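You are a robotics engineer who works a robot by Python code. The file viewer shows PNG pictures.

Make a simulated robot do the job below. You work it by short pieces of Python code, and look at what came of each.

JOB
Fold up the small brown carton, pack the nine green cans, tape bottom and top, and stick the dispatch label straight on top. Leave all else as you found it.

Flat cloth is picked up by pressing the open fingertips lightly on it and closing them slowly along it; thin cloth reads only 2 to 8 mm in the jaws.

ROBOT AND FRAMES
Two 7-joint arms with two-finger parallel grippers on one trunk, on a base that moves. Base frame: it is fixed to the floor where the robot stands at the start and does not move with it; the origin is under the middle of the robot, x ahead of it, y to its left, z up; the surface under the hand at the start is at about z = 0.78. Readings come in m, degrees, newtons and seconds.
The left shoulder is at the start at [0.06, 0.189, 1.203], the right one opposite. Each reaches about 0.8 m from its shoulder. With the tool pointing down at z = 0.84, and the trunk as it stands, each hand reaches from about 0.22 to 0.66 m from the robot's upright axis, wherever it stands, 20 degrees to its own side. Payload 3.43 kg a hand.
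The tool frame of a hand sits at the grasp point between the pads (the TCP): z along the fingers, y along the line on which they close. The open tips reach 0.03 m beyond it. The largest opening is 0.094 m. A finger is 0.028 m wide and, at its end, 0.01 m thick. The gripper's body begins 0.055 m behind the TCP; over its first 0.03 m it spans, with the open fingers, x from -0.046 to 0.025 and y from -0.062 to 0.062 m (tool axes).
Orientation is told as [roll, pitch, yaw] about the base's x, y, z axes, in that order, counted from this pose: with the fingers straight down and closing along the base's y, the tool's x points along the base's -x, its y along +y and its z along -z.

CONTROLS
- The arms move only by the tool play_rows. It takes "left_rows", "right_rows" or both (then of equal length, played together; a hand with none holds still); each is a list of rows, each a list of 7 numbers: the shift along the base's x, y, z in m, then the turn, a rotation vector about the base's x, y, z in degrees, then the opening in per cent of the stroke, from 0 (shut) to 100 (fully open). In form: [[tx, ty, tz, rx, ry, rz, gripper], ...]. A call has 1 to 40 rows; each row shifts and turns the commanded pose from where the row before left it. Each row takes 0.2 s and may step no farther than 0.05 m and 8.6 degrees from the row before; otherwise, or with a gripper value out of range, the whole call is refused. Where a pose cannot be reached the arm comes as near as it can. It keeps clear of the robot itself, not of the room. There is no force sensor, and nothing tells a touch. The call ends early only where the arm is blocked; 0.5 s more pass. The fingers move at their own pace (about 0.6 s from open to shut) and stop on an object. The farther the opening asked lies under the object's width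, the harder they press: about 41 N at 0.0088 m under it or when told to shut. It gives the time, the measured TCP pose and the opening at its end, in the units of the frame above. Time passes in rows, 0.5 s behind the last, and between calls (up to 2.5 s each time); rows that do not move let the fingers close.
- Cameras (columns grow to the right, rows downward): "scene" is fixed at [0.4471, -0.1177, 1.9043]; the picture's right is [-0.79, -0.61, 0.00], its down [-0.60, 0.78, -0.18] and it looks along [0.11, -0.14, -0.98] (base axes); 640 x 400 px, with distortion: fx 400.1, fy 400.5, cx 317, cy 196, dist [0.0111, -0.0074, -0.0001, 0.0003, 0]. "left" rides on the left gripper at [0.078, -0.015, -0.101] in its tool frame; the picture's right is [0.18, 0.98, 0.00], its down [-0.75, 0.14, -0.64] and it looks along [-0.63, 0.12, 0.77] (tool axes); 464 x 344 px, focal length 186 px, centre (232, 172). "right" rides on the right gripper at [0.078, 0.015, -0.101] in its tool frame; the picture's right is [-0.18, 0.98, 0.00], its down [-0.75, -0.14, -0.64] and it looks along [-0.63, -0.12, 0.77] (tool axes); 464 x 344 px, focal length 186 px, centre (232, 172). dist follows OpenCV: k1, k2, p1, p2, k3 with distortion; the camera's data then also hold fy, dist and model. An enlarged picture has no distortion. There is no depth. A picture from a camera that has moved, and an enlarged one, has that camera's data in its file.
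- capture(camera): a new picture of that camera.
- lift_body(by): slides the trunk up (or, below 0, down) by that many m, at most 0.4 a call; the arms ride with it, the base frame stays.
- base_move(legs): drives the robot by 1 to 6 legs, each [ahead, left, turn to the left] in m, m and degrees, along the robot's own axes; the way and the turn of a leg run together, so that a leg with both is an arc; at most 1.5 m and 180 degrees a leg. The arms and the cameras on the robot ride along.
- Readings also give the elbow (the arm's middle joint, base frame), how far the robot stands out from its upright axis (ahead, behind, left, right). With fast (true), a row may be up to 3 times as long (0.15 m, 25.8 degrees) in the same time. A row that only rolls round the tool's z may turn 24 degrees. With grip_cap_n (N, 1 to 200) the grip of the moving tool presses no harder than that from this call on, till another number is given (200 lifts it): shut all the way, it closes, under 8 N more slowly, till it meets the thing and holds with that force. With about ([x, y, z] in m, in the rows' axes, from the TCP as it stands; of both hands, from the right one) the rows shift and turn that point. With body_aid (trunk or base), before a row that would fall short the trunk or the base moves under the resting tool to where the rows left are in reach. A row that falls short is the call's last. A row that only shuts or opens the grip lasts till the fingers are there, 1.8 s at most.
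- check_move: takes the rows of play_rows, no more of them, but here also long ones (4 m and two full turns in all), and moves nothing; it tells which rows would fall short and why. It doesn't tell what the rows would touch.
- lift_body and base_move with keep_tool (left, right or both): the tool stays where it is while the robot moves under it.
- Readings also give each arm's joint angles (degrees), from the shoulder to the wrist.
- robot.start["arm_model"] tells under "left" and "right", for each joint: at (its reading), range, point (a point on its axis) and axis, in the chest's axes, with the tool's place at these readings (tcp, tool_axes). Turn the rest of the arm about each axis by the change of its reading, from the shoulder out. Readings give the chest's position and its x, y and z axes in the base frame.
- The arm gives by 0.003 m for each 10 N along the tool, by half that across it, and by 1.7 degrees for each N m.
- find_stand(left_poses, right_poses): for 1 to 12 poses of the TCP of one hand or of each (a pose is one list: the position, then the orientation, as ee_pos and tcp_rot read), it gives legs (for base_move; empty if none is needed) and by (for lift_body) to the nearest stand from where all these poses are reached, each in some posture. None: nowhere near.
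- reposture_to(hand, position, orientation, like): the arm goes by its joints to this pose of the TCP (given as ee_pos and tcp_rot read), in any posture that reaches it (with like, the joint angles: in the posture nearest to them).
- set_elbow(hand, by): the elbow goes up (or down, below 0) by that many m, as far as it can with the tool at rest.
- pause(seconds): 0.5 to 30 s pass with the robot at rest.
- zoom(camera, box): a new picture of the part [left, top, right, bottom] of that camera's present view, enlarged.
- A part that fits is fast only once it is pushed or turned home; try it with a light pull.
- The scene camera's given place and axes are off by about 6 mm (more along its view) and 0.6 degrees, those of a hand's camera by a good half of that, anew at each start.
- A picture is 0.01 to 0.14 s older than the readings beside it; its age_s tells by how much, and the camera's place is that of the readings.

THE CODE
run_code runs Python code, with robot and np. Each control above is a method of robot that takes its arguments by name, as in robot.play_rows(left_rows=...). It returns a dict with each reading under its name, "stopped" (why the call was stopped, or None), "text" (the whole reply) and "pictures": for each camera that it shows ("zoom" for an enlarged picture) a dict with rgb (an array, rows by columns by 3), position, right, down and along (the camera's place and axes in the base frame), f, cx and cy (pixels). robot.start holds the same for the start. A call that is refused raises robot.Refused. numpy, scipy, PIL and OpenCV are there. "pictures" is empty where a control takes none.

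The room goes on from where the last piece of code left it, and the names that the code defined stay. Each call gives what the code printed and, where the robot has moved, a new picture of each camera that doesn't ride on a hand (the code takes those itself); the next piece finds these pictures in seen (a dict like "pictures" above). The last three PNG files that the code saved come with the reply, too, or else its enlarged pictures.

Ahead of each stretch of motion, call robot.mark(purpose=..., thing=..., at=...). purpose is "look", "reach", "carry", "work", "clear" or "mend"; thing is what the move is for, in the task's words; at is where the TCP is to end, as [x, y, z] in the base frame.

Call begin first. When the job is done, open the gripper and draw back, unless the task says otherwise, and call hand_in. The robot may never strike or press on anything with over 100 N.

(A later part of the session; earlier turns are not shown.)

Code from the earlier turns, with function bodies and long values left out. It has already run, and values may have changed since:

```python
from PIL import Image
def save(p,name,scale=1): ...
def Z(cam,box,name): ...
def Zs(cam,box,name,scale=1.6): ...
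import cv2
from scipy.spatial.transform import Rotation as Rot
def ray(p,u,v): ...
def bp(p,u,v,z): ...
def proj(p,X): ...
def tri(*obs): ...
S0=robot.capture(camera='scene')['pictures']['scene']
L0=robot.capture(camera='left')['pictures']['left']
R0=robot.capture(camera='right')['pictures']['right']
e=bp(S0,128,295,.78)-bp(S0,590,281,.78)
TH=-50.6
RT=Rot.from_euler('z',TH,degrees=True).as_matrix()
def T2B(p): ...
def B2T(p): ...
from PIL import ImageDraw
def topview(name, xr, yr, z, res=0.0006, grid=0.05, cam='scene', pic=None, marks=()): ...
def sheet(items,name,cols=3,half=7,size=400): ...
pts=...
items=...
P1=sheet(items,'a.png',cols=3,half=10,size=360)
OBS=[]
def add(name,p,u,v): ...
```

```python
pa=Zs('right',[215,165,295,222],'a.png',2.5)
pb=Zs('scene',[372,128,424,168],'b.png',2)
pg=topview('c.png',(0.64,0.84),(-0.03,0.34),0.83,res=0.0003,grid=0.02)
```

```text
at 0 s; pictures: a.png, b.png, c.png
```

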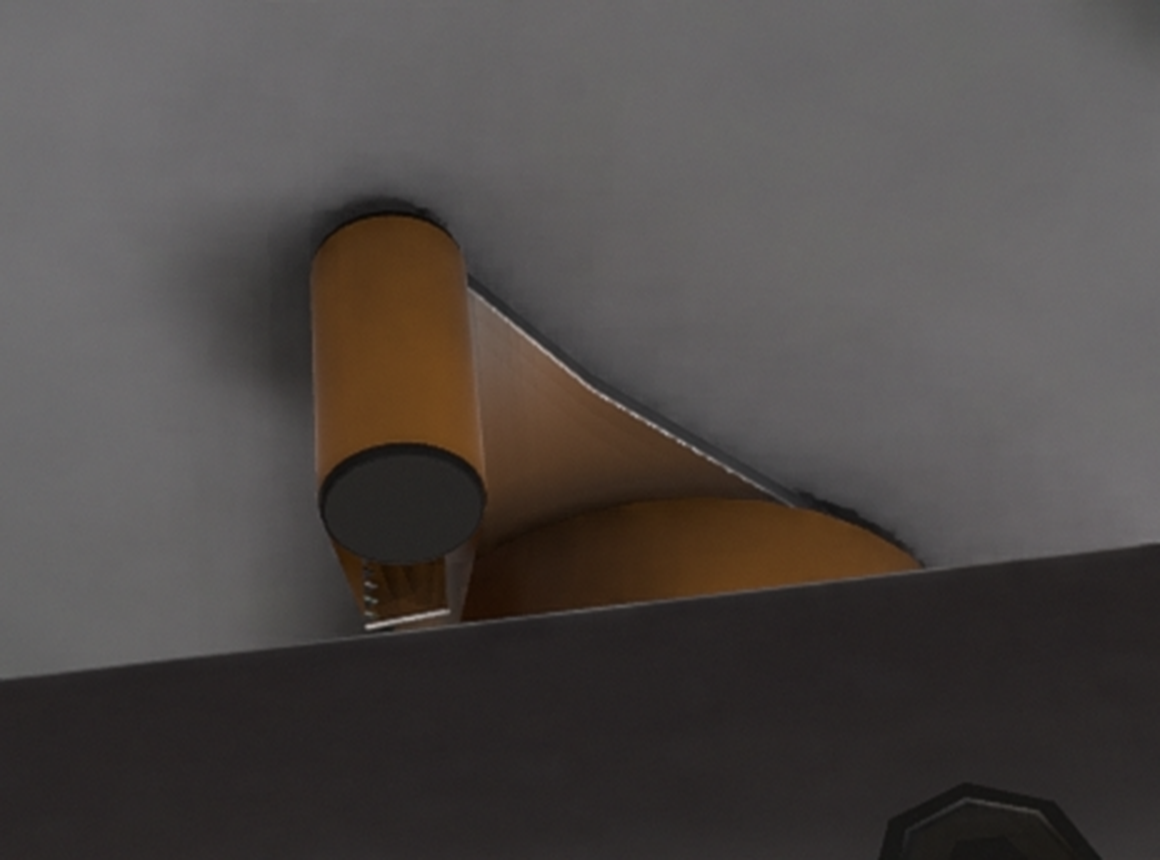

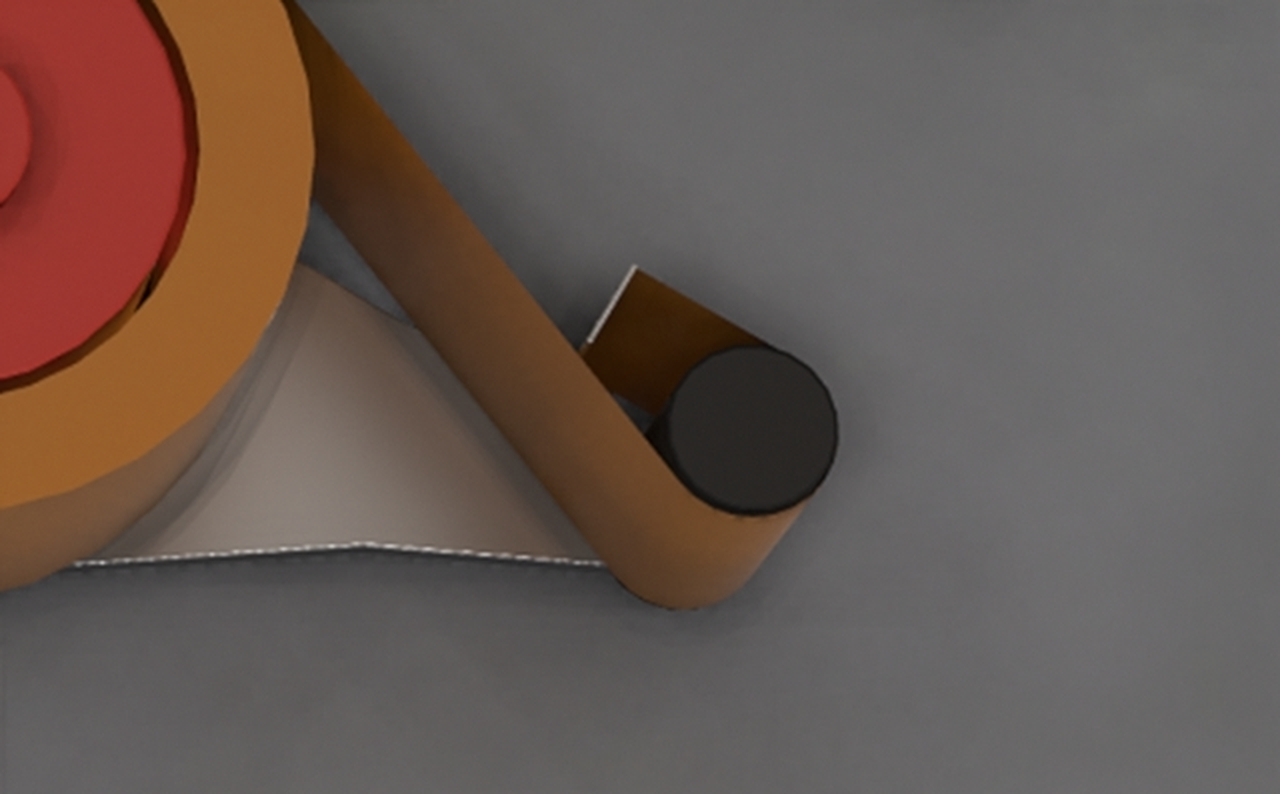

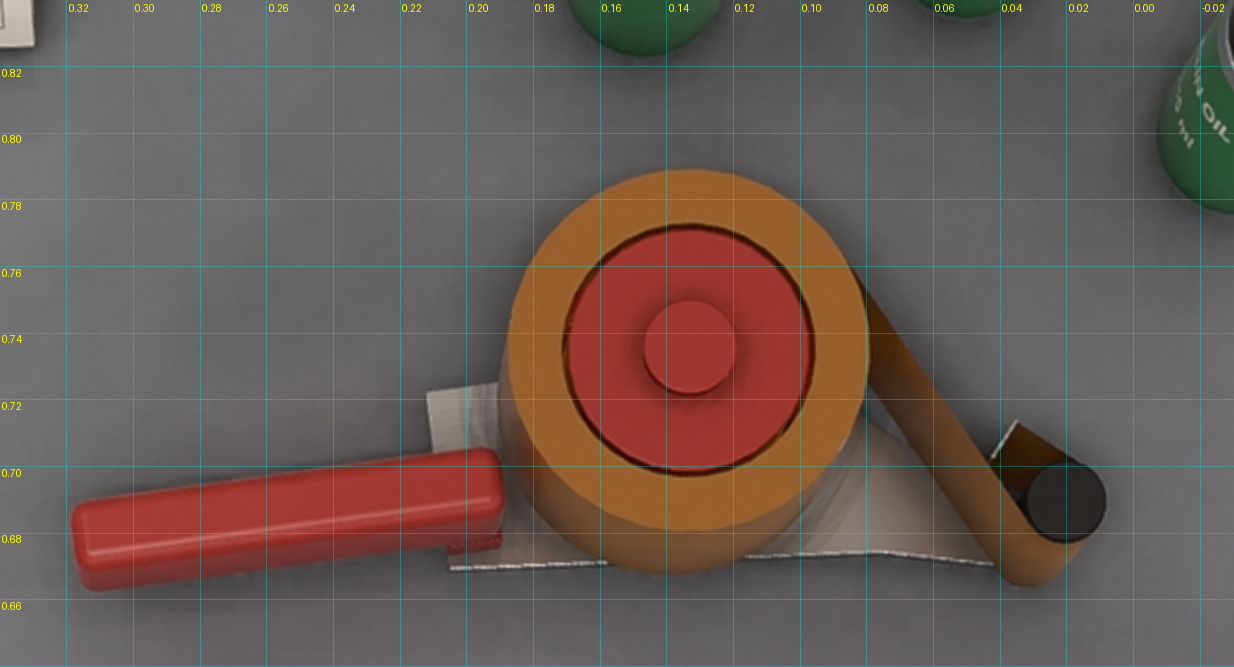

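```python
for n,(u,v,z) in dict(caster1=(370,291,0.06),caster2=(320,357,0.06),bc1=(372,294,0.25),bc2=(324,360,0.25)).items(): print(n,bp(S0,u,v,z),B2T(bp(S0,u,v,z)))
AM=robot.start['arm_model']
def rv(axis,deg): return Rot.from_rotvec(np.asarray(axis,float)/np.linalg.norm(axis)*np.radians(deg)).as_matrix()
def _rod(a,t):
    K=np.array([[0,-a[2],a[1]],[a[2],0,-a[0]],[-a[1],a[0],0]]); return np.eye(3)+np.sin(t)*K+(1-np.cos(t))*K@K
_AX={h:[np.array(a)/np.linalg.norm(a) for a in AM[h]['axis']] for h in ('left','right')}
_PT={h:np.array(AM[h]['point']) for h in ('left','right')}
def fk(h,q):
    m=AM[h];R=np.eye(3);t=np.zeros(3);P=[];A=[]
    for i in range(7):
        a=_AX[h][i];p=_PT[h][i];P.append(R@p+t);A.append(R@a)
        Ri=_rod(a,np.radians(q[i]-m['at'][i])); t=R@(p-Ri@p)+t; R=R@Ri
    return R@np.array(m['tcp'])+t,R@np.array(m['tool_axes']).T,np.array(P),np.array(A)
def ik(h,p,R,q0,it=60):
    q=np.array(q0,float);rg=np.array(AM[h]['range']);mid=rg.mean(1);half=(rg[:,1]-rg[:,0])/2
    for k in range(it):
        x,Rx,P,A=fk(h,q)
        e=np.r_[p-x,0.2*Rot.from_matrix(R@Rx.T).as_rotvec()]
        J=np.vstack([np.cross(A,x-P).T,0.2*A.T])
        s=(q-mid)/half
        free=np.ones(7)
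        for _ in range(3):
            Jf=J*free; Ji=Jf.T@np.linalg.inv(Jf@Jf.T+1e-5*np.eye(6))
            dq=np.degrees(Ji@e)+ (np.eye(7)-Ji@Jf)@(-8*s**5*free)*(k<it-8)
            bad=((q+dq<rg[:,0])&(q<=rg[:,0]+1e-6))|((q+dq>rg[:,1])&(q>=rg[:,1]-1e-6))
            if not (bad&(free>0)).any(): break
            free[bad]=0
        dq*=min(1,15/max(1e-9,np.abs(dq).max())); q=np.clip(q+dq,rg[:,0],rg[:,1])
        if k>4 and np.linalg.norm(e)<2e-4 and np.abs(dq).max()<0.2: break
    x,Rx,P,A=fk(h,q)
    err=np.linalg.norm(np.r_[p-x,0.2*Rot.from_matrix(R@Rx.T).as_rotvec()])
    return q,err,np.min(np.minimum(q-rg[:,0],rg[:,1]-q))
R0T=np.diag([-1.,1,-1])
def rpy2R(r): return Rot.from_euler('xyz',r,degrees=True).as_matrix()@R0T
def R2rpy(R): return Rot.from_matrix(R@R0T.T).as_euler('xyz',degrees=True)
print(fk('left',robot.start['left_joint angles'])[:2])
print(ik('left',np.array([0.5,0.2,-0.3]),rpy2R([0,-80,0]),robot.start['left_joint angles']))
Zs('scene',[440,130,640,260],'a.png',2)
Zs('scene',[160,335,280,400],'b.png',1.5)
Zs('left',[130,80,290,230],'c.png',2)
```

```text
caster1 [ 0.1952 -0.1808  0.06  ] [0.2636 0.0361 0.06  ]
caster2 [0.2017 0.1783 0.06  ] [-0.0098  0.2691  0.06  ]
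bc1 [ 0.2079 -0.1698  0.25  ] [0.2631 0.0529 0.25  ]
bc2 [0.2079 0.147  0.25  ] [0.0183 0.254  0.25  ]
(array([ 0.4463,  0.1992, -0.1986]), array([[-1.    , -0.    ,  0.0012],
       [ 0.    ,  1.    , -0.0009],
       [-0.0012, -0.0009, -1.    ]]))
(array([  2.463 ,  47.4362,  68.1107,  72.9664,  -2.4136, -88.4352,  -0.4154]), np.float64(1.454816246814087e-06), np.float64(26.564825629262558))
at 0 s; pictures: a.png, b.png, c.png
```

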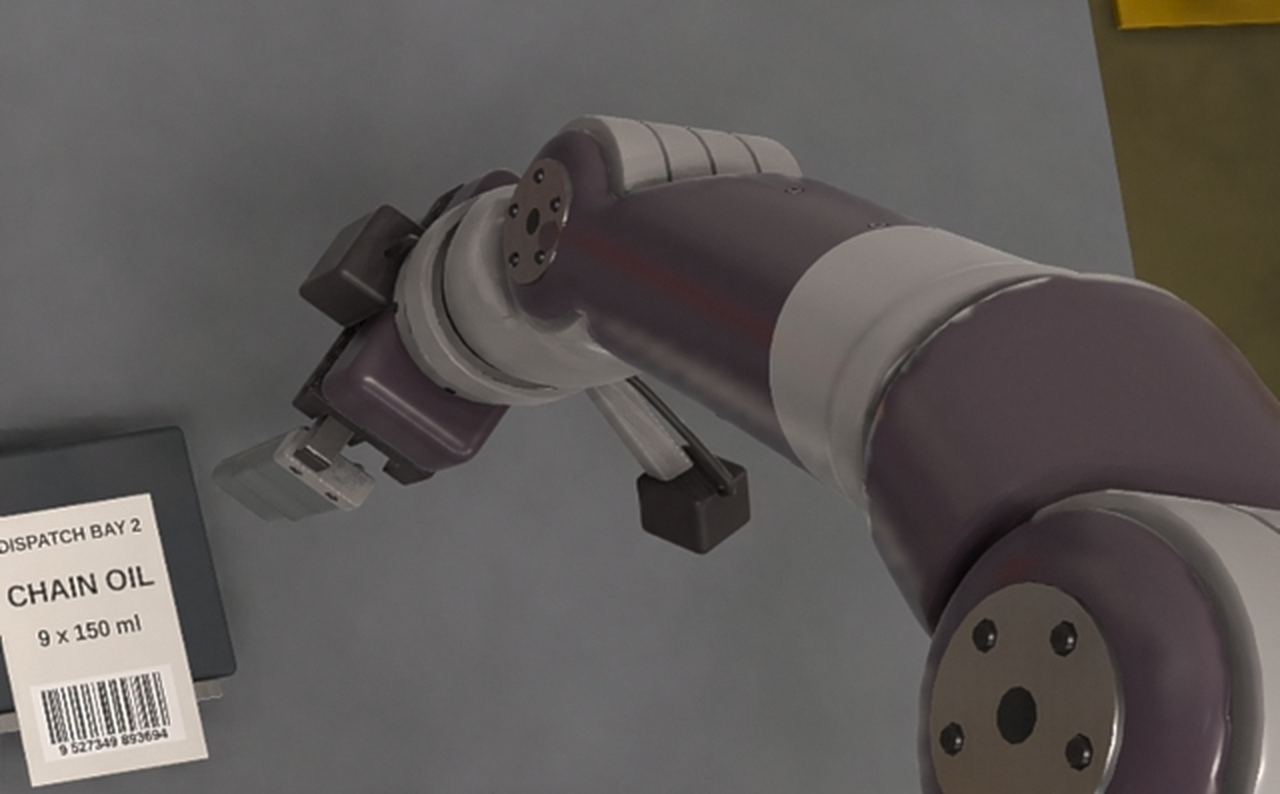

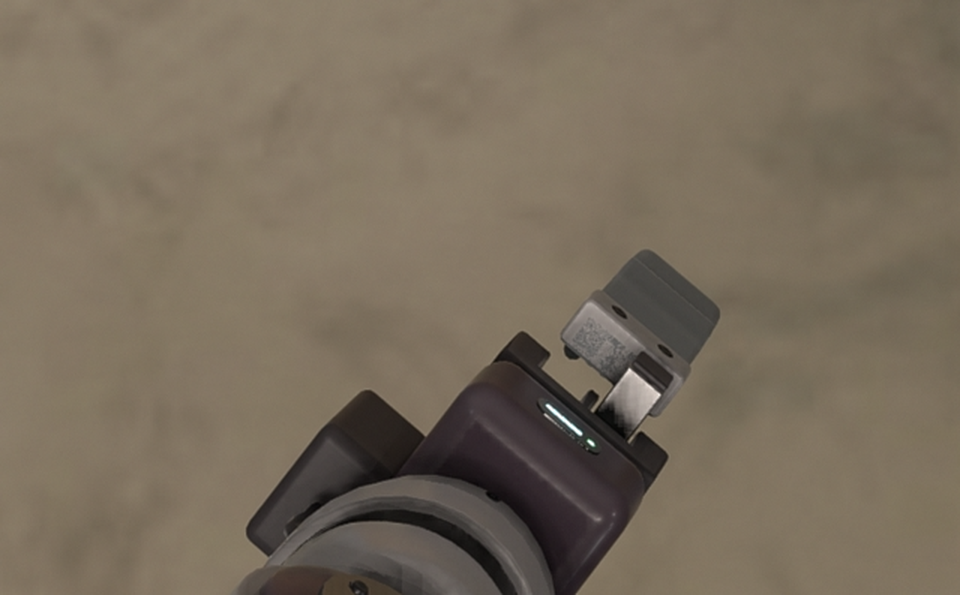

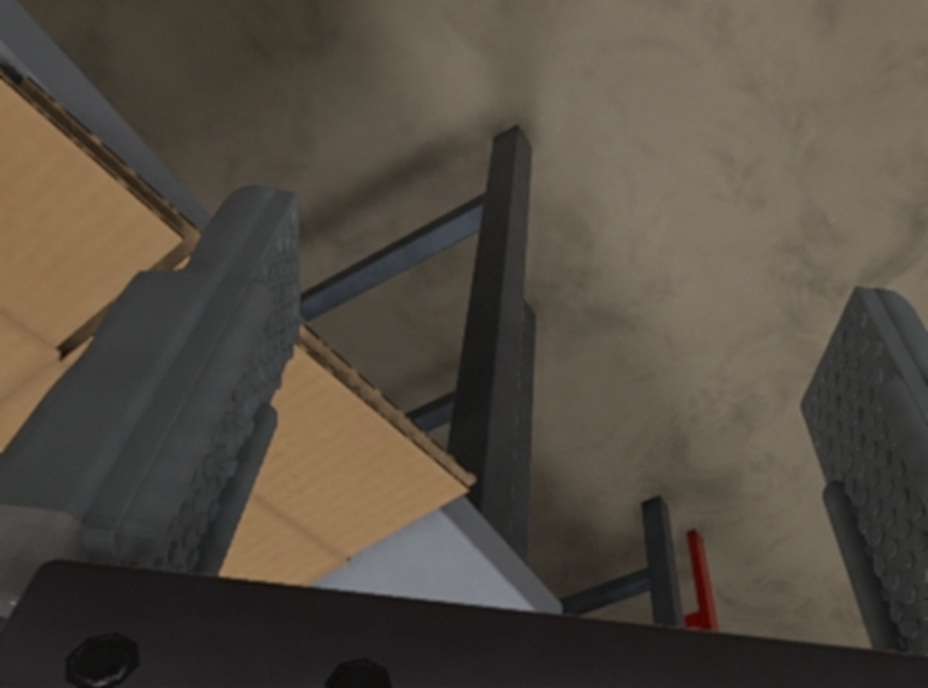

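```python
ST=robot.start
def pose(h,st=None):
    st=st or ST
    return np.array(st[h+'_ee_pos'],float),rpy2R(st[h+'_tcp_rot'])
def planeview(name,pic,O,U,V,ur,vr,res,grid):
    us=np.arange(ur[0],ur[1],res);vs=np.arange(vr[1],vr[0],-res);UU,VV=np.meshgrid(us,vs)
    P=O+UU.reshape(-1,1)*U+VV.reshape(-1,1)*V
    uv=proj(pic,P).astype(np.float32)
    im=cv2.remap(pic['rgb'],uv[:,0].reshape(UU.shape)-.5,uv[:,1].reshape(UU.shape)-.5,cv2.INTER_CUBIC)
    im=Image.fromarray(im); d=ImageDraw.Draw(im,'RGBA')
    for x in np.arange(np.ceil(vr[0]/grid)*grid,vr[1],grid):
        r=(vr[1]-x)/res; d.line([(0,r),(im.width,r)],fill=(0,255,255,70)); d.text((2,r),'%.3f'%x,fill=(255,255,0,255))
    for y in np.arange(np.ceil(ur[0]/grid)*grid,ur[1],grid):
        c=(y-ur[0])/res; d.line([(c,0),(c,im.height)],fill=(0,255,255,70)); d.text((c+2,2),'%.3f'%y,fill=(255,255,0,255))
    im.save(name)
p,R=pose('right')
pz=robot.zoom(camera='right',box=[60,60,420,300])['pictures']['zoom']
planeview('a.png',pz,p+R[:,0]*0.014,R[:,1],R[:,2],(-0.09,0.09),(-0.07,0.04),0.00015,0.01)
```

```text
at 0 s; pictures: a.png
```

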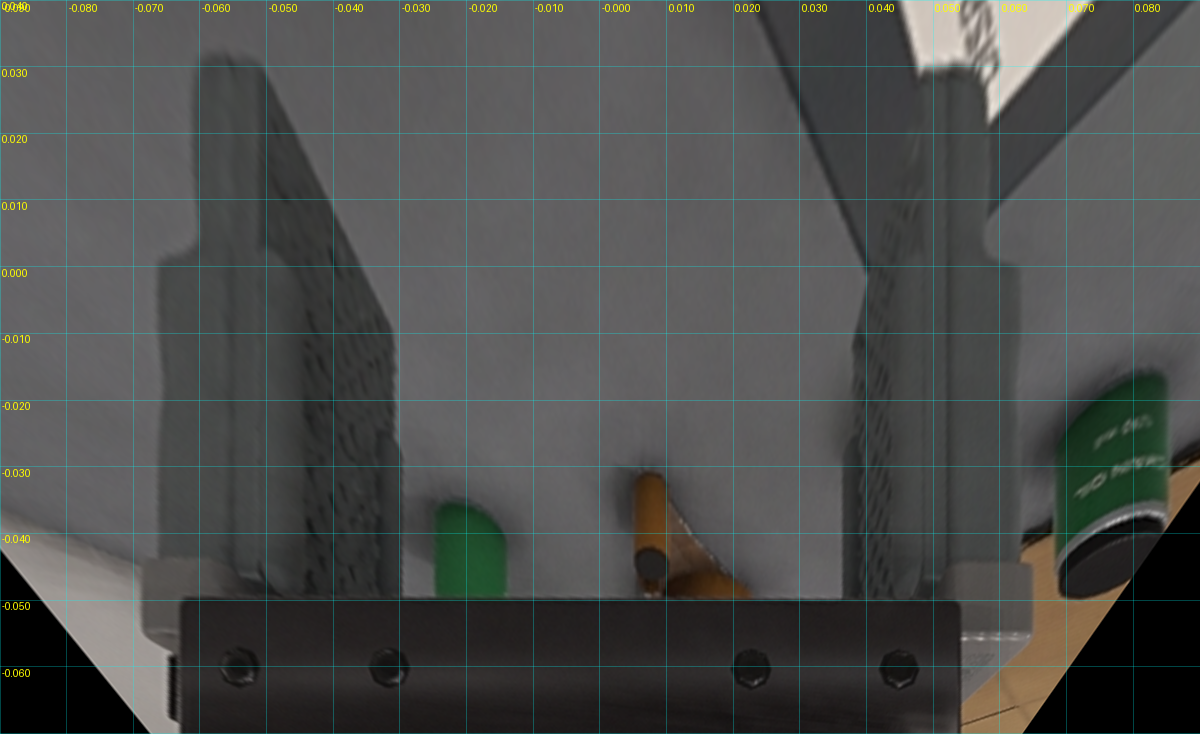

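```python
def RzT(deg): return Rot.from_euler('z',deg,degrees=True).as_matrix()
def ori(pitch=0,yaw=0,roll=0):
    """tool rotation in TABLE axes. pitch: tilt of fingers from straight down toward heading 'yaw'; roll about tool z"""
    return RzT(yaw)@Rot.from_euler('y',-pitch,degrees=True).as_matrix()@R0T@RzT(roll)
def P6(pT,RTt): return list(np.round(T2B(pT),4))+list(np.round(R2rpy(RT@RTt),2))
for pit in (0,20,30,45,60,80):
    try:
        r=robot.find_stand(right_poses=[[float(x) for x in P6([1.02,0.018,0.86],ori(pit))]])
        print(pit,r['text'] if r else r)
    except Exception as ex: print(pit,ex)
pcan=topview('a.png',(0.74,1.08),(-0.12,0.30),0.88,res=0.0004,grid=0.02)
```

```text
0 legs: None
by: None
20 legs: [[0.3, -0.15, 0.0], [0.0, 0.0, -15.0]]
by: -0.1
30 legs: [[0.225, -0.15, 0.0]]
by: -0.1
45 legs: [[0.225, -0.15, 0.0]]
by: 0.0
60 legs: [[0.15, -0.15, 0.0]]
by: -0.1
80 legs: [[0.15, -0.15, 0.0]]
by: -0.1
at 0 s; pictures: scene, a.png
```

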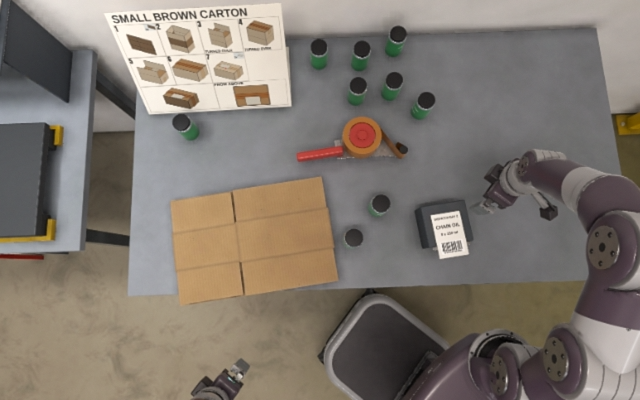

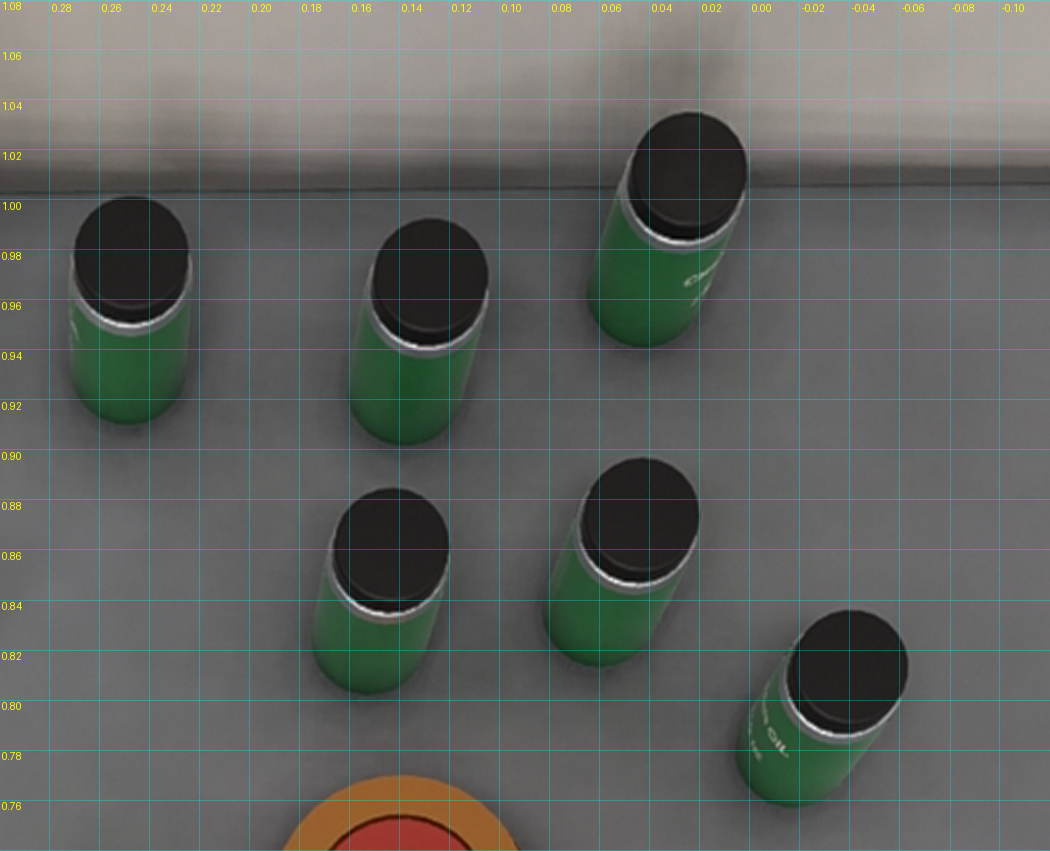

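```python
def chestT(h,pT,Rt,stand,lift=0.0):
    x,y,hd=stand; Rc=RzT(hd)
    return Rc.T@(np.array(pT,float)-np.array([x,y,1.2026+lift])),Rc.T@Rt
def track(h,poses,stand,lift=0.0,q0=None,verbose=False):
    q=np.array(q0 if q0 is not None else [0,30,25,95,0,30,0],float);out=[]
    for p,R in poses:
        q,e,m=ik(h,*chestT(h,p,R,stand,lift),q);out.append((q,e,m))
        if verbose: print('  ',np.round(q),round(e,4),round(m,1))
    return out
def summ(o): return 'err %.3f margin %.0f'%(max(x[1] for x in o),min(x[2] for x in o))
CY=7.2
def tiltY(deg,yaw=CY): return rv(RzT(yaw)[:,0],deg)   # +deg: fingers point toward +Y (left)
Lp=[([0.429,0.69,0.81],ori(0,CY-90)),([0.429,0.70,0.82],ori(35,CY-90)),([0.3,0.72,0.9],ori(45,-30)),([0.25,0.65,0.9],ori(70,CY)),([0.32,0.655,0.88],ori(70,CY)),([0.38,0.63,1.05],ori(25,0)),([0.47,0.60,1.05],ori(-20,0))]
Rp=[([0.503,0.28,0.82],tiltY(12)@ori(0,CY)),([0.48,0.46,1.0],tiltY(12)@ori(0,CY)),([0.27,0.39,0.9],ori(70,CY)),([0.35,0.40,0.88],ori(70,CY)),([0.38,0.37,1.05],ori(25,0)),([0.47,0.34,1.05],ori(-20,0))]
for X0 in (-0.15,-0.1,-0.05,0):
  for lift in (0,0.1,-0.1):
    print(X0,lift,summ(track('left',Lp,(X0,0.47,0),lift)),summ(track('right',Rp,(X0,0.47,0),lift)))
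track('left',Lp,(-0.08,0.47,0),verbose=True);print();track('right',Rp,(-0.08,0.47,0),verbose=True);
```

```text
-0.15 0 err 0.085 margin 0 err 0.096 margin 0
-0.15 0.1 err 0.095 margin 0 err 0.104 margin 0
-0.15 -0.1 err 0.078 margin 0 err 0.087 margin 0
-0.1 0 err 0.095 margin 0 err 0.089 margin 0
-0.1 0.1 err 0.103 margin 0 err 0.069 margin 0
-0.1 -0.1 err 0.085 margin 0 err 0.091 margin 0
-0.05 0 err 0.101 margin 0 err 0.085 margin 0
-0.05 0.1 err 0.121 margin 0 err 0.035 margin 0
-0.05 -0.1 err 0.086 margin 0 err 0.092 margin 0
0 0 err 0.115 margin 0 err 0.094 margin 0
0 0.1 err 0.137 margin 0 err 0.007 margin 0
0 -0.1 err 0.102 margin 0 err 0.092 margin 0
   [  4.  65.  22.  67.  -0.  25. -87.] 0.0 29.5
   [  20.   70.   25.   57.   48.   49. -142.] 0.0 6.5
   [  34.    6.   89.   78.  110.   42. -172.] 0.0 0.4
   [  11.   -8.   95.   99.  164.   55. -172.] 0.0936 0.0
   [  10.   10.   95.   76.  164.   55. -172.] 0.0774 0.0
   [ -5.  19.  14. 121. 100.  -2. -95.] 0.0 26.0
   [ -12.   53.   -1.   79.  164.  -64. -161.] 0.0829 0.0

   [  5.  85.   2.  49.  16.  48. -23.] 0.0 7.2
   [-15.  58.   2.  68.  15.  52.  -2.] 0.0 3.2
   [-40.  40.  76.  93.  31. -95.  15.] 0.0 19.3
   [-28.  46.  67.  84.  19. -86.   6.] 0.0 28.2
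   [-16.  27.   2. 126.  98.  -7. -84.] 0.0 21.3
   [ -12.   53.   -1.   81.  164.  -62. -161.] 0.0857 0.0
at 0 s; pictures: none, as the robot has not moved
```

```python
from scipy.spatial.transform import Slerp
CMD={};GRIP={'left':100.,'right':100.}
def poseT(h,st=None):
    p,R=pose(h,st); return B2T(p),RT.T@R
def sync(*hs):
    for h in hs or ('left','right'): CMD[h]=poseT(h)
def standT(st=None):
    x,y,a=(st or ST)['robot x, y, heading']; p=B2T([x,y,0]); return np.array([p[0],p[1],a-TH])
def liftnow(): return ST['chest position'][2]-1.2026
def show(r=None):
    r=r or ST
    print('t',r['time'],'stopped',r['stopped'],'stand',standT(r),'lift %.3f'%(r['chest position'][2]-1.2026))
    for h in ('left','right'):
        p,R=poseT(h,r); d=p-CMD[h][0]; a=np.degrees(Rot.from_matrix(R@CMD[h][1].T).as_rotvec())
        print(h[0].upper(),p,'dev mm',np.round(d*1000,1),'deg',np.round(a,1),'w',r[h+'_gripper_width'],'q',np.round(r[h+'_joint angles']).astype(int))
def mark(purpose,thing,atT): robot.mark(purpose=purpose,thing=thing,at=[float(x) for x in np.round(T2B(atT),3)])
def leg_to(target):
    s=standT(); d=RzT(s[2]).T@np.array([target[0]-s[0],target[1]-s[1],0]); ph=np.radians(target[2]-s[2])
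    if abs(ph)<1e-3: v=d[:2]
    else: v=np.linalg.solve(np.array([[np.sin(ph),-(1-np.cos(ph))],[1-np.cos(ph),np.sin(ph)]])/ph,d[:2])
    return [float(v[0]),float(v[1]),float(np.degrees(ph))]
def drive(*targets,keep=None):
    global ST
    assert len(targets)==1
    kw={'keep_tool':keep} if keep else {}
    ST=robot.base_move(legs=[leg_to(targets[0])],**kw); sync(); show()
sync()
print(leg_to((-0.07,0.47,0)))
mark('reach','small brown carton',[0.38,0.67,1.0])
drive((-0.07,0.47,0))
print(ST['text'])
```

```text
[0.1449075731397984, 0.4701561467478876, -50.80000000000001]
t 3.4 stopped None stand [-0.0668  0.4686  0.3   ] lift -0.001
L [0.3792 0.6715 1.0028] dev mm [0. 0. 0.] deg [0. 0. 0.] w 0.094 q [ 1 28 21 99  0 32 -1]
R [ 0.1762 -0.0271  1.0011] dev mm [0. 0. 0.] deg [0. 0. 0.] w 0.094 q [ 60  22  27 103   0  28 -60]
time: 3.4
left_ee_pos: [0.7596, 0.1332, 1.0028]
left_tcp_rot: [0.1, 0.0, -50.2]
left_gripper_width: 0.094
left_joint angles: [1.4, 27.8, 21.3, 99.3, -0.1, 31.6, -1.3]
left_elbow: [0.6478, 0.2609, 1.4178]
right_ee_pos: [0.0909, -0.1534, 1.0011]
right_tcp_rot: [0.1, 0.1, -50.2]
right_gripper_width: 0.094
right_joint angles: [60.1, 21.5, 27.1, 103.4, 0.0, 28.0, -60.1]
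right_elbow: [0.1441, -0.0016, 1.4277]
trunk travel left (down, up): [-0.775, 0.215]
robot x, y, heading: [0.3197, 0.349, -50.3]
stands out: [0.495, 0.259, 0.26, 0.561]
chest position: [0.3227, 0.3491, 1.202]
chest axes: [[0.6402, -0.7682, -0.0015], [0.7682, 0.6402, 0.0004], [0.0006, -0.0014, 1.0]]
at 3 s; pictures: scene
```

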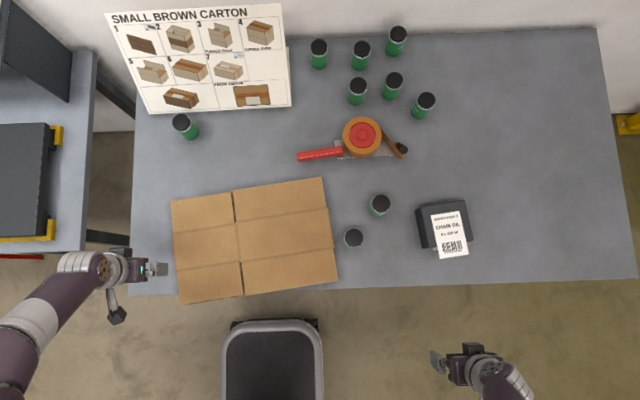

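```python
def cap(cam): return robot.capture(camera=cam)['pictures'][cam]
def both(name='a.png',s=1.6):
    a,b=cap('left'),cap('right'); im=Image.fromarray(np.hstack([a['rgb'],b['rgb']])); im.resize((int(im.width*s),int(im.height*s)),Image.LANCZOS).save(name); return a,b
L1,R1=both()
S1=cap('scene')
def tool2base(h,x,st=None):
    p,R=pose(h,st); return p+np.asarray(x)@R.T
def overlay_fingers(pic,h,d,scale=1,col=(255,0,0)):
    w=ST[h+'_gripper_width']/2
    for s in (1,-1):
        for y in (s*w,s*(w+0.01)):
            P=tool2base(h,[[0.014,y,0],[0.014,y,0.03],[-0.014,y,0.03],[-0.014,y,0]])
            d.line([tuple(x) for x in proj(pic,P)*scale],fill=col)
ims=[]
for h in ('left','right'):
    u,v=proj(S1,pose(h)[0])[0]; v=min(v,365)
    p=robot.zoom(camera='scene',box=[int(u-53),int(v-33),int(u+53),int(v+33)])['pictures']['zoom']
    im=Image.fromarray(p['rgb']).resize((1280,p['rgb'].shape[0]*2),Image.LANCZOS); overlay_fingers(p,h,ImageDraw.Draw(im),2); im.save('b.png' if h=='left' else 'c.png')
    ims.append(p)
```

```text
at 3 s; pictures: a.png, b.png, c.png
```

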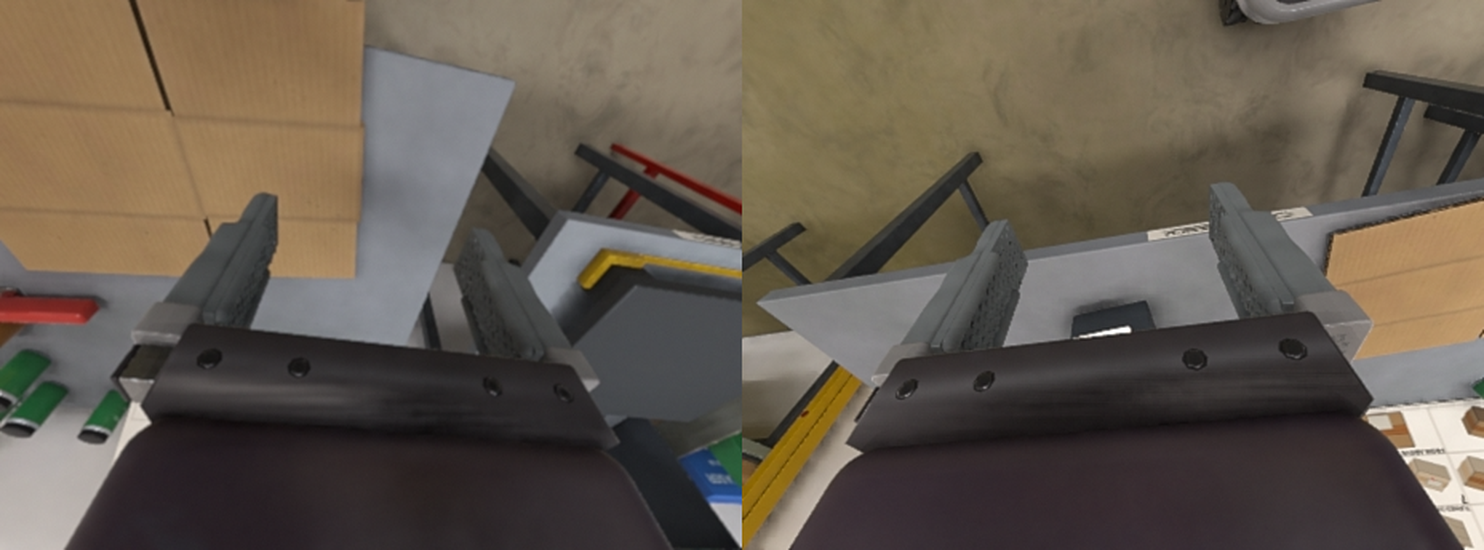

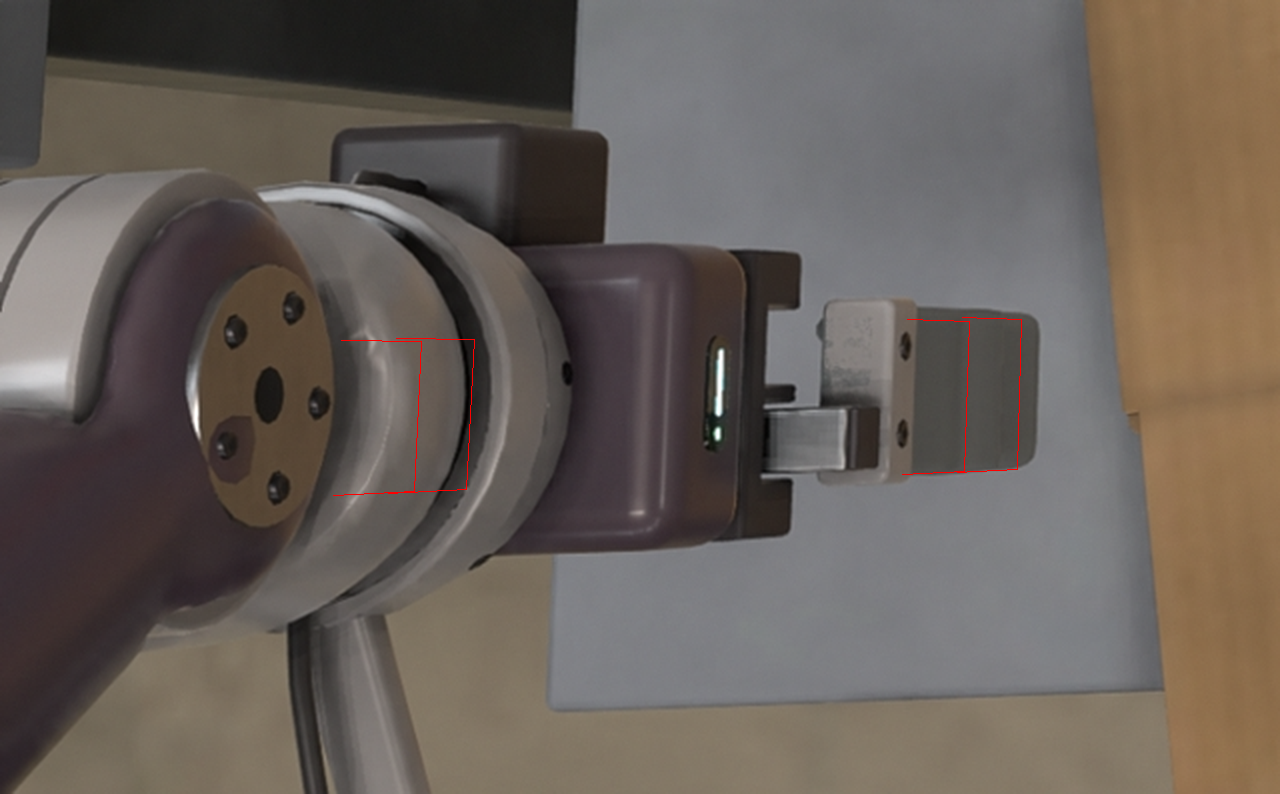

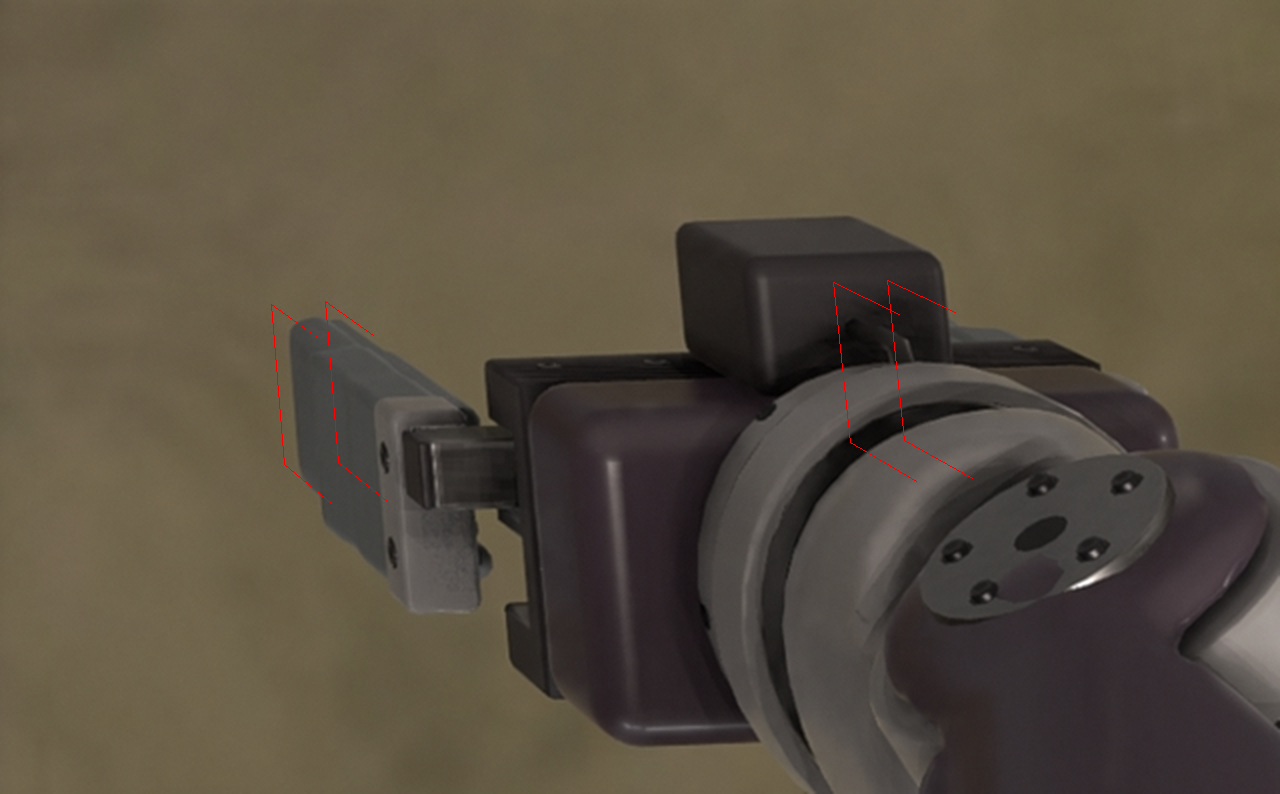

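```python
Q={'slotN':T2B([0.396,0.484,0.794]),'c1':T2B([0.571,0.683,0.787]),'tFL':T2B([0.314,0.793,0.78]),'c3':T2B([0.338,0.218,0.794]),'c2':T2B([0.63,0.254,0.794]),'tFR':T2B([0.317,-0.607,0.78]),'An':T2B([0.376,0.664,0.787]),'slotFo':T2B([0.597,0.508,0.794])}
items=[('left',*proj(L1,Q['slotN'])[0]),('left',*proj(L1,Q['c1'])[0]),('left',*proj(L1,Q['tFL'])[0]),('scene',*proj(S1,Q['tFL'])[0]),
('right',*proj(R1,Q['c3'])[0]),('right',*proj(R1,Q['c2'])[0]),('scene',*proj(S1,Q['c2'])[0]),('left',*proj(L1,Q['c2'])[0]),
('right',*proj(R1,Q['tFR'])[0]),('scene',*proj(S1,Q['tFR'])[0]),('left',*proj(L1,Q['An'])[0]),('scene',*proj(S1,Q['An'])[0])]
P2=sheet(items,'a.png',cols=4,half=8,size=340)
```

```text
at 3 s; pictures: a.png
```

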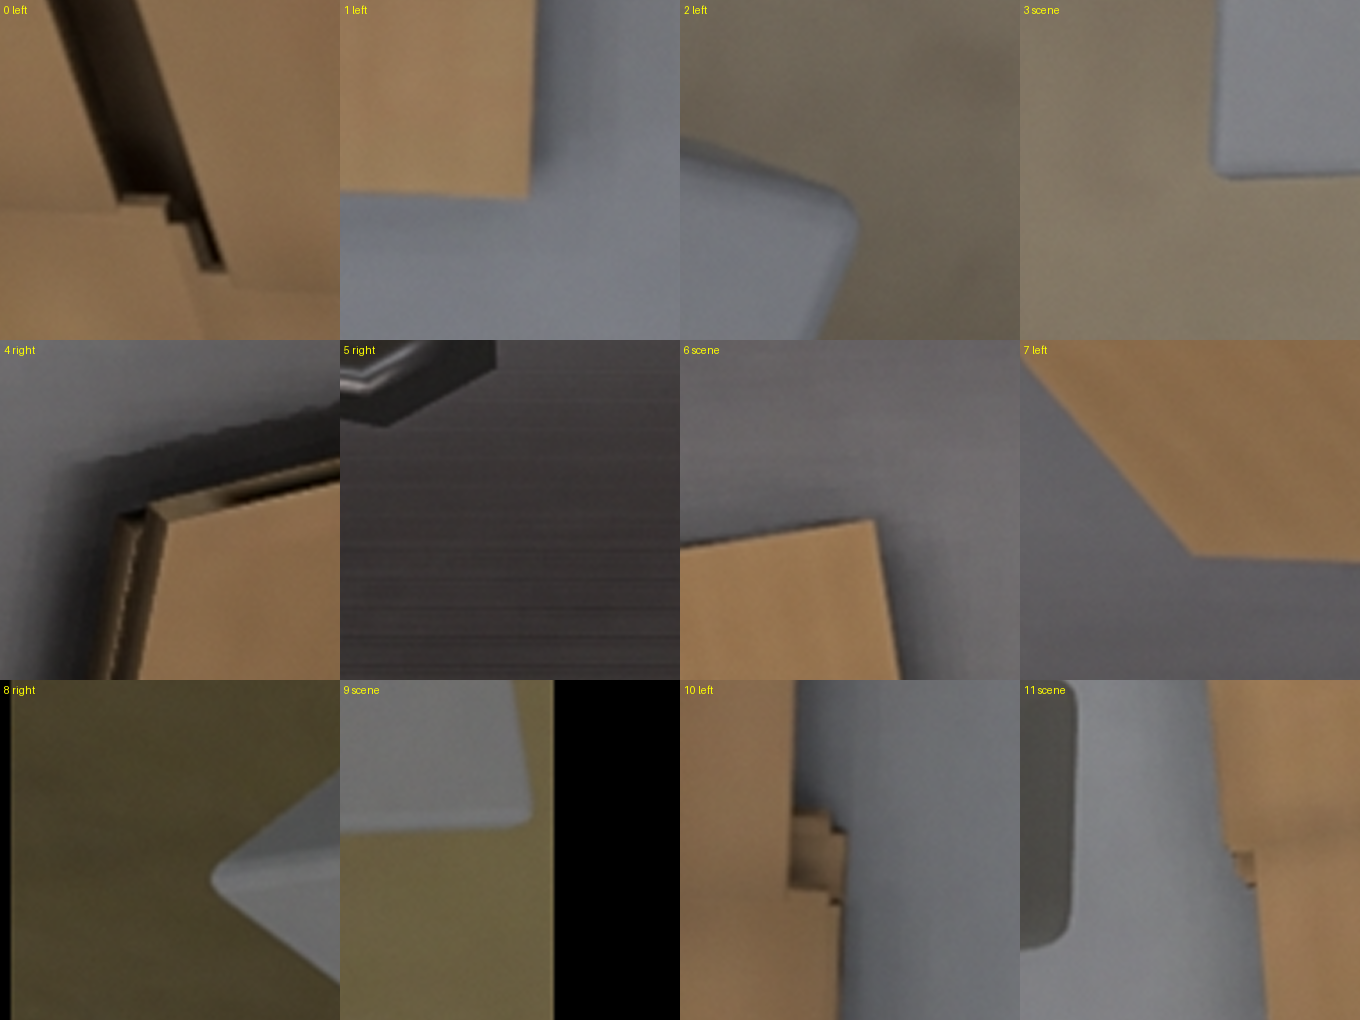

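```python
from scipy.optimize import least_squares
for n,l in dict(slotN=[(0,117,206)],slotN2=[(0,228,272)],c1=[(1,529,199)],tFL=[(2,862,203),(3,1211,179)],c3=[(4,168,521)],c2=[(6,876,520),(7,1193,555)],tFR=[(8,205,886),(9,534,826)],An=[(10,787,889),(11,1254,851)]).items():
    for i,u,v in l: add(n,P2[i],u,v)
KN=[] # known 3D point observations
def known(X,p,cam,u,v,sig=0.001): q={k:x for k,x in p.items() if k!='rgb'}; q['cam']=cam; KN.append((np.array(X),q,u,v,sig))
known(tool2base('left',[-0.014,-0.047,0.03]),ims[0],'scene',1040/2,311/2); known(tool2base('left',[0.014,-0.047,0.03]),ims[0],'scene',1035/2,465/2)
known(tool2base('right',[-0.014,0.057,0.03]),ims[1],'scene',289/2,320/2); known(tool2base('right',[0.014,0.057,0.03]),ims[1],'scene',301/2,479/2)
CAL={c:np.zeros(6) for c in ('scene','left','right')}
def corr(p,c=None,cam=None):
    if p.get('corrected'): return p
    c=CAL[cam or p['cam']] if c is None else c
    M=np.stack([p['right'],p['down'],p['along']],1); M2=M@Rot.from_rotvec(c[3:]).as_matrix()
    q=dict(p); q['position']=np.array(p['position'])+M@c[:3]; q['right'],q['down'],q['along']=M2.T; q['corrected']=True; return q
def bundle(verbose=True):
    names=sorted({o[0] for o in OBS}); X0=np.array([tri(*[(p,u,v) for n,p,u,v in OBS if n==k])[0] for k in names])
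    cams=['scene','left','right']
    def res(x):
        C={c:x[6*i:6*i+6] for i,c in enumerate(cams)};X=x[18:].reshape(-1,3);r=[]
        for n,p,u,v in OBS:
            o,d=ray(corr(p,C[p['cam']]),u,v);w=X[names.index(n)]-o;r+=list(np.cross(w,d)/(0.0005+0.0008*np.linalg.norm(w)))
        for Xk,p,u,v,s in KN:
            o,d=ray(corr(p,C[p['cam']]),u,v);r+=list(np.cross(Xk-o,d)/s)
        for c in cams:
            k=1 if c=='scene' else 0.55
            r+=list(C[c][:3]/(k*np.array([0.004,0.004,0.007])))+list(C[c][3:]/(k*np.radians(0.4)))
        return np.array(r)
    s=least_squares(res,np.r_[np.zeros(18),X0.ravel()],loss='soft_l1',x_scale=1e-3)
    for i,c in enumerate(cams): CAL[c]=s.x[6*i:6*i+6]; print(c,np.round(CAL[c][:3]*1000,1),np.round(np.degrees(CAL[c][3:]),2))
    PT={n:B2T(X) for n,X in zip(names,s.x[18:].reshape(-1,3))}
    if verbose:
        for n in names: print(n,PT[n],tri(*[(corr(p),u,v) for m,p,u,v in OBS if m==n])[1])
    return PT
PT=bundle()
def cap(cam):
    p=robot.capture(camera=cam)['pictures'][cam]; p['cam']=cam; return corr(p)
def zm(cam,box):
    p=robot.zoom(camera=cam,box=[int(round(b)) for b in box])['pictures']['zoom']; p['cam']=cam; return corr(p)
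for h,nm in (('left','a.png'),('right','b.png')):
    p=zm(h,[100,95,380,200]); im=Image.fromarray(p['rgb']); im=im.resize((im.width*3,im.height*3),Image.LANCZOS); overlay_fingers(p,h,ImageDraw.Draw(im),3); im.save(nm)
    globals()['pf_'+h]=p
```

```text
scene [ -4.   -3.  -10.4] [ 0.05 -0.25 -0.4 ]
left [ 6.  -0.1 -5.5] [-0.14 -0.   -0.05]
right [0.9 0.9 0. ] [-0.17  0.21  0.03]
An [0.3751 0.665  0.7936] [0.0001, 0.0001]
c1 [0.571  0.6911 0.7913] [0.0013, 0.0008, 0.0008]
c2 [0.6311 0.2594 0.8013] [0.0005, 0.0005]
c3 [0.3387 0.2187 0.7982] [0.0013, 0.0014, 0.0007]
c4 [0.2847 0.655  0.7888] [0.0005, 0.0005]
c4b [0.2809 0.6545 0.7844] [0.0003, 0.0003]
slotF [0.5084 0.5009 0.7963] [0.0007, 0.0007, 0.0]
slotF2 [0.5034 0.5062 0.7961] [0.0006, 0.0006, 0.0003]
slotN [0.3947 0.4853 0.7968] [0.0007, 0.0013, 0.0001, 0.0014]
slotN2 [0.3983 0.4917 0.7967] [0.0007, 0.001, 0.0003, 0.0011]
tFL [0.3112 0.7949 0.7962] [0.0002, 0.0002]
tFR [ 0.3284 -0.6131  0.776 ] [0.0001, 0.0001]
at 3 s; pictures: a.png, b.png
```

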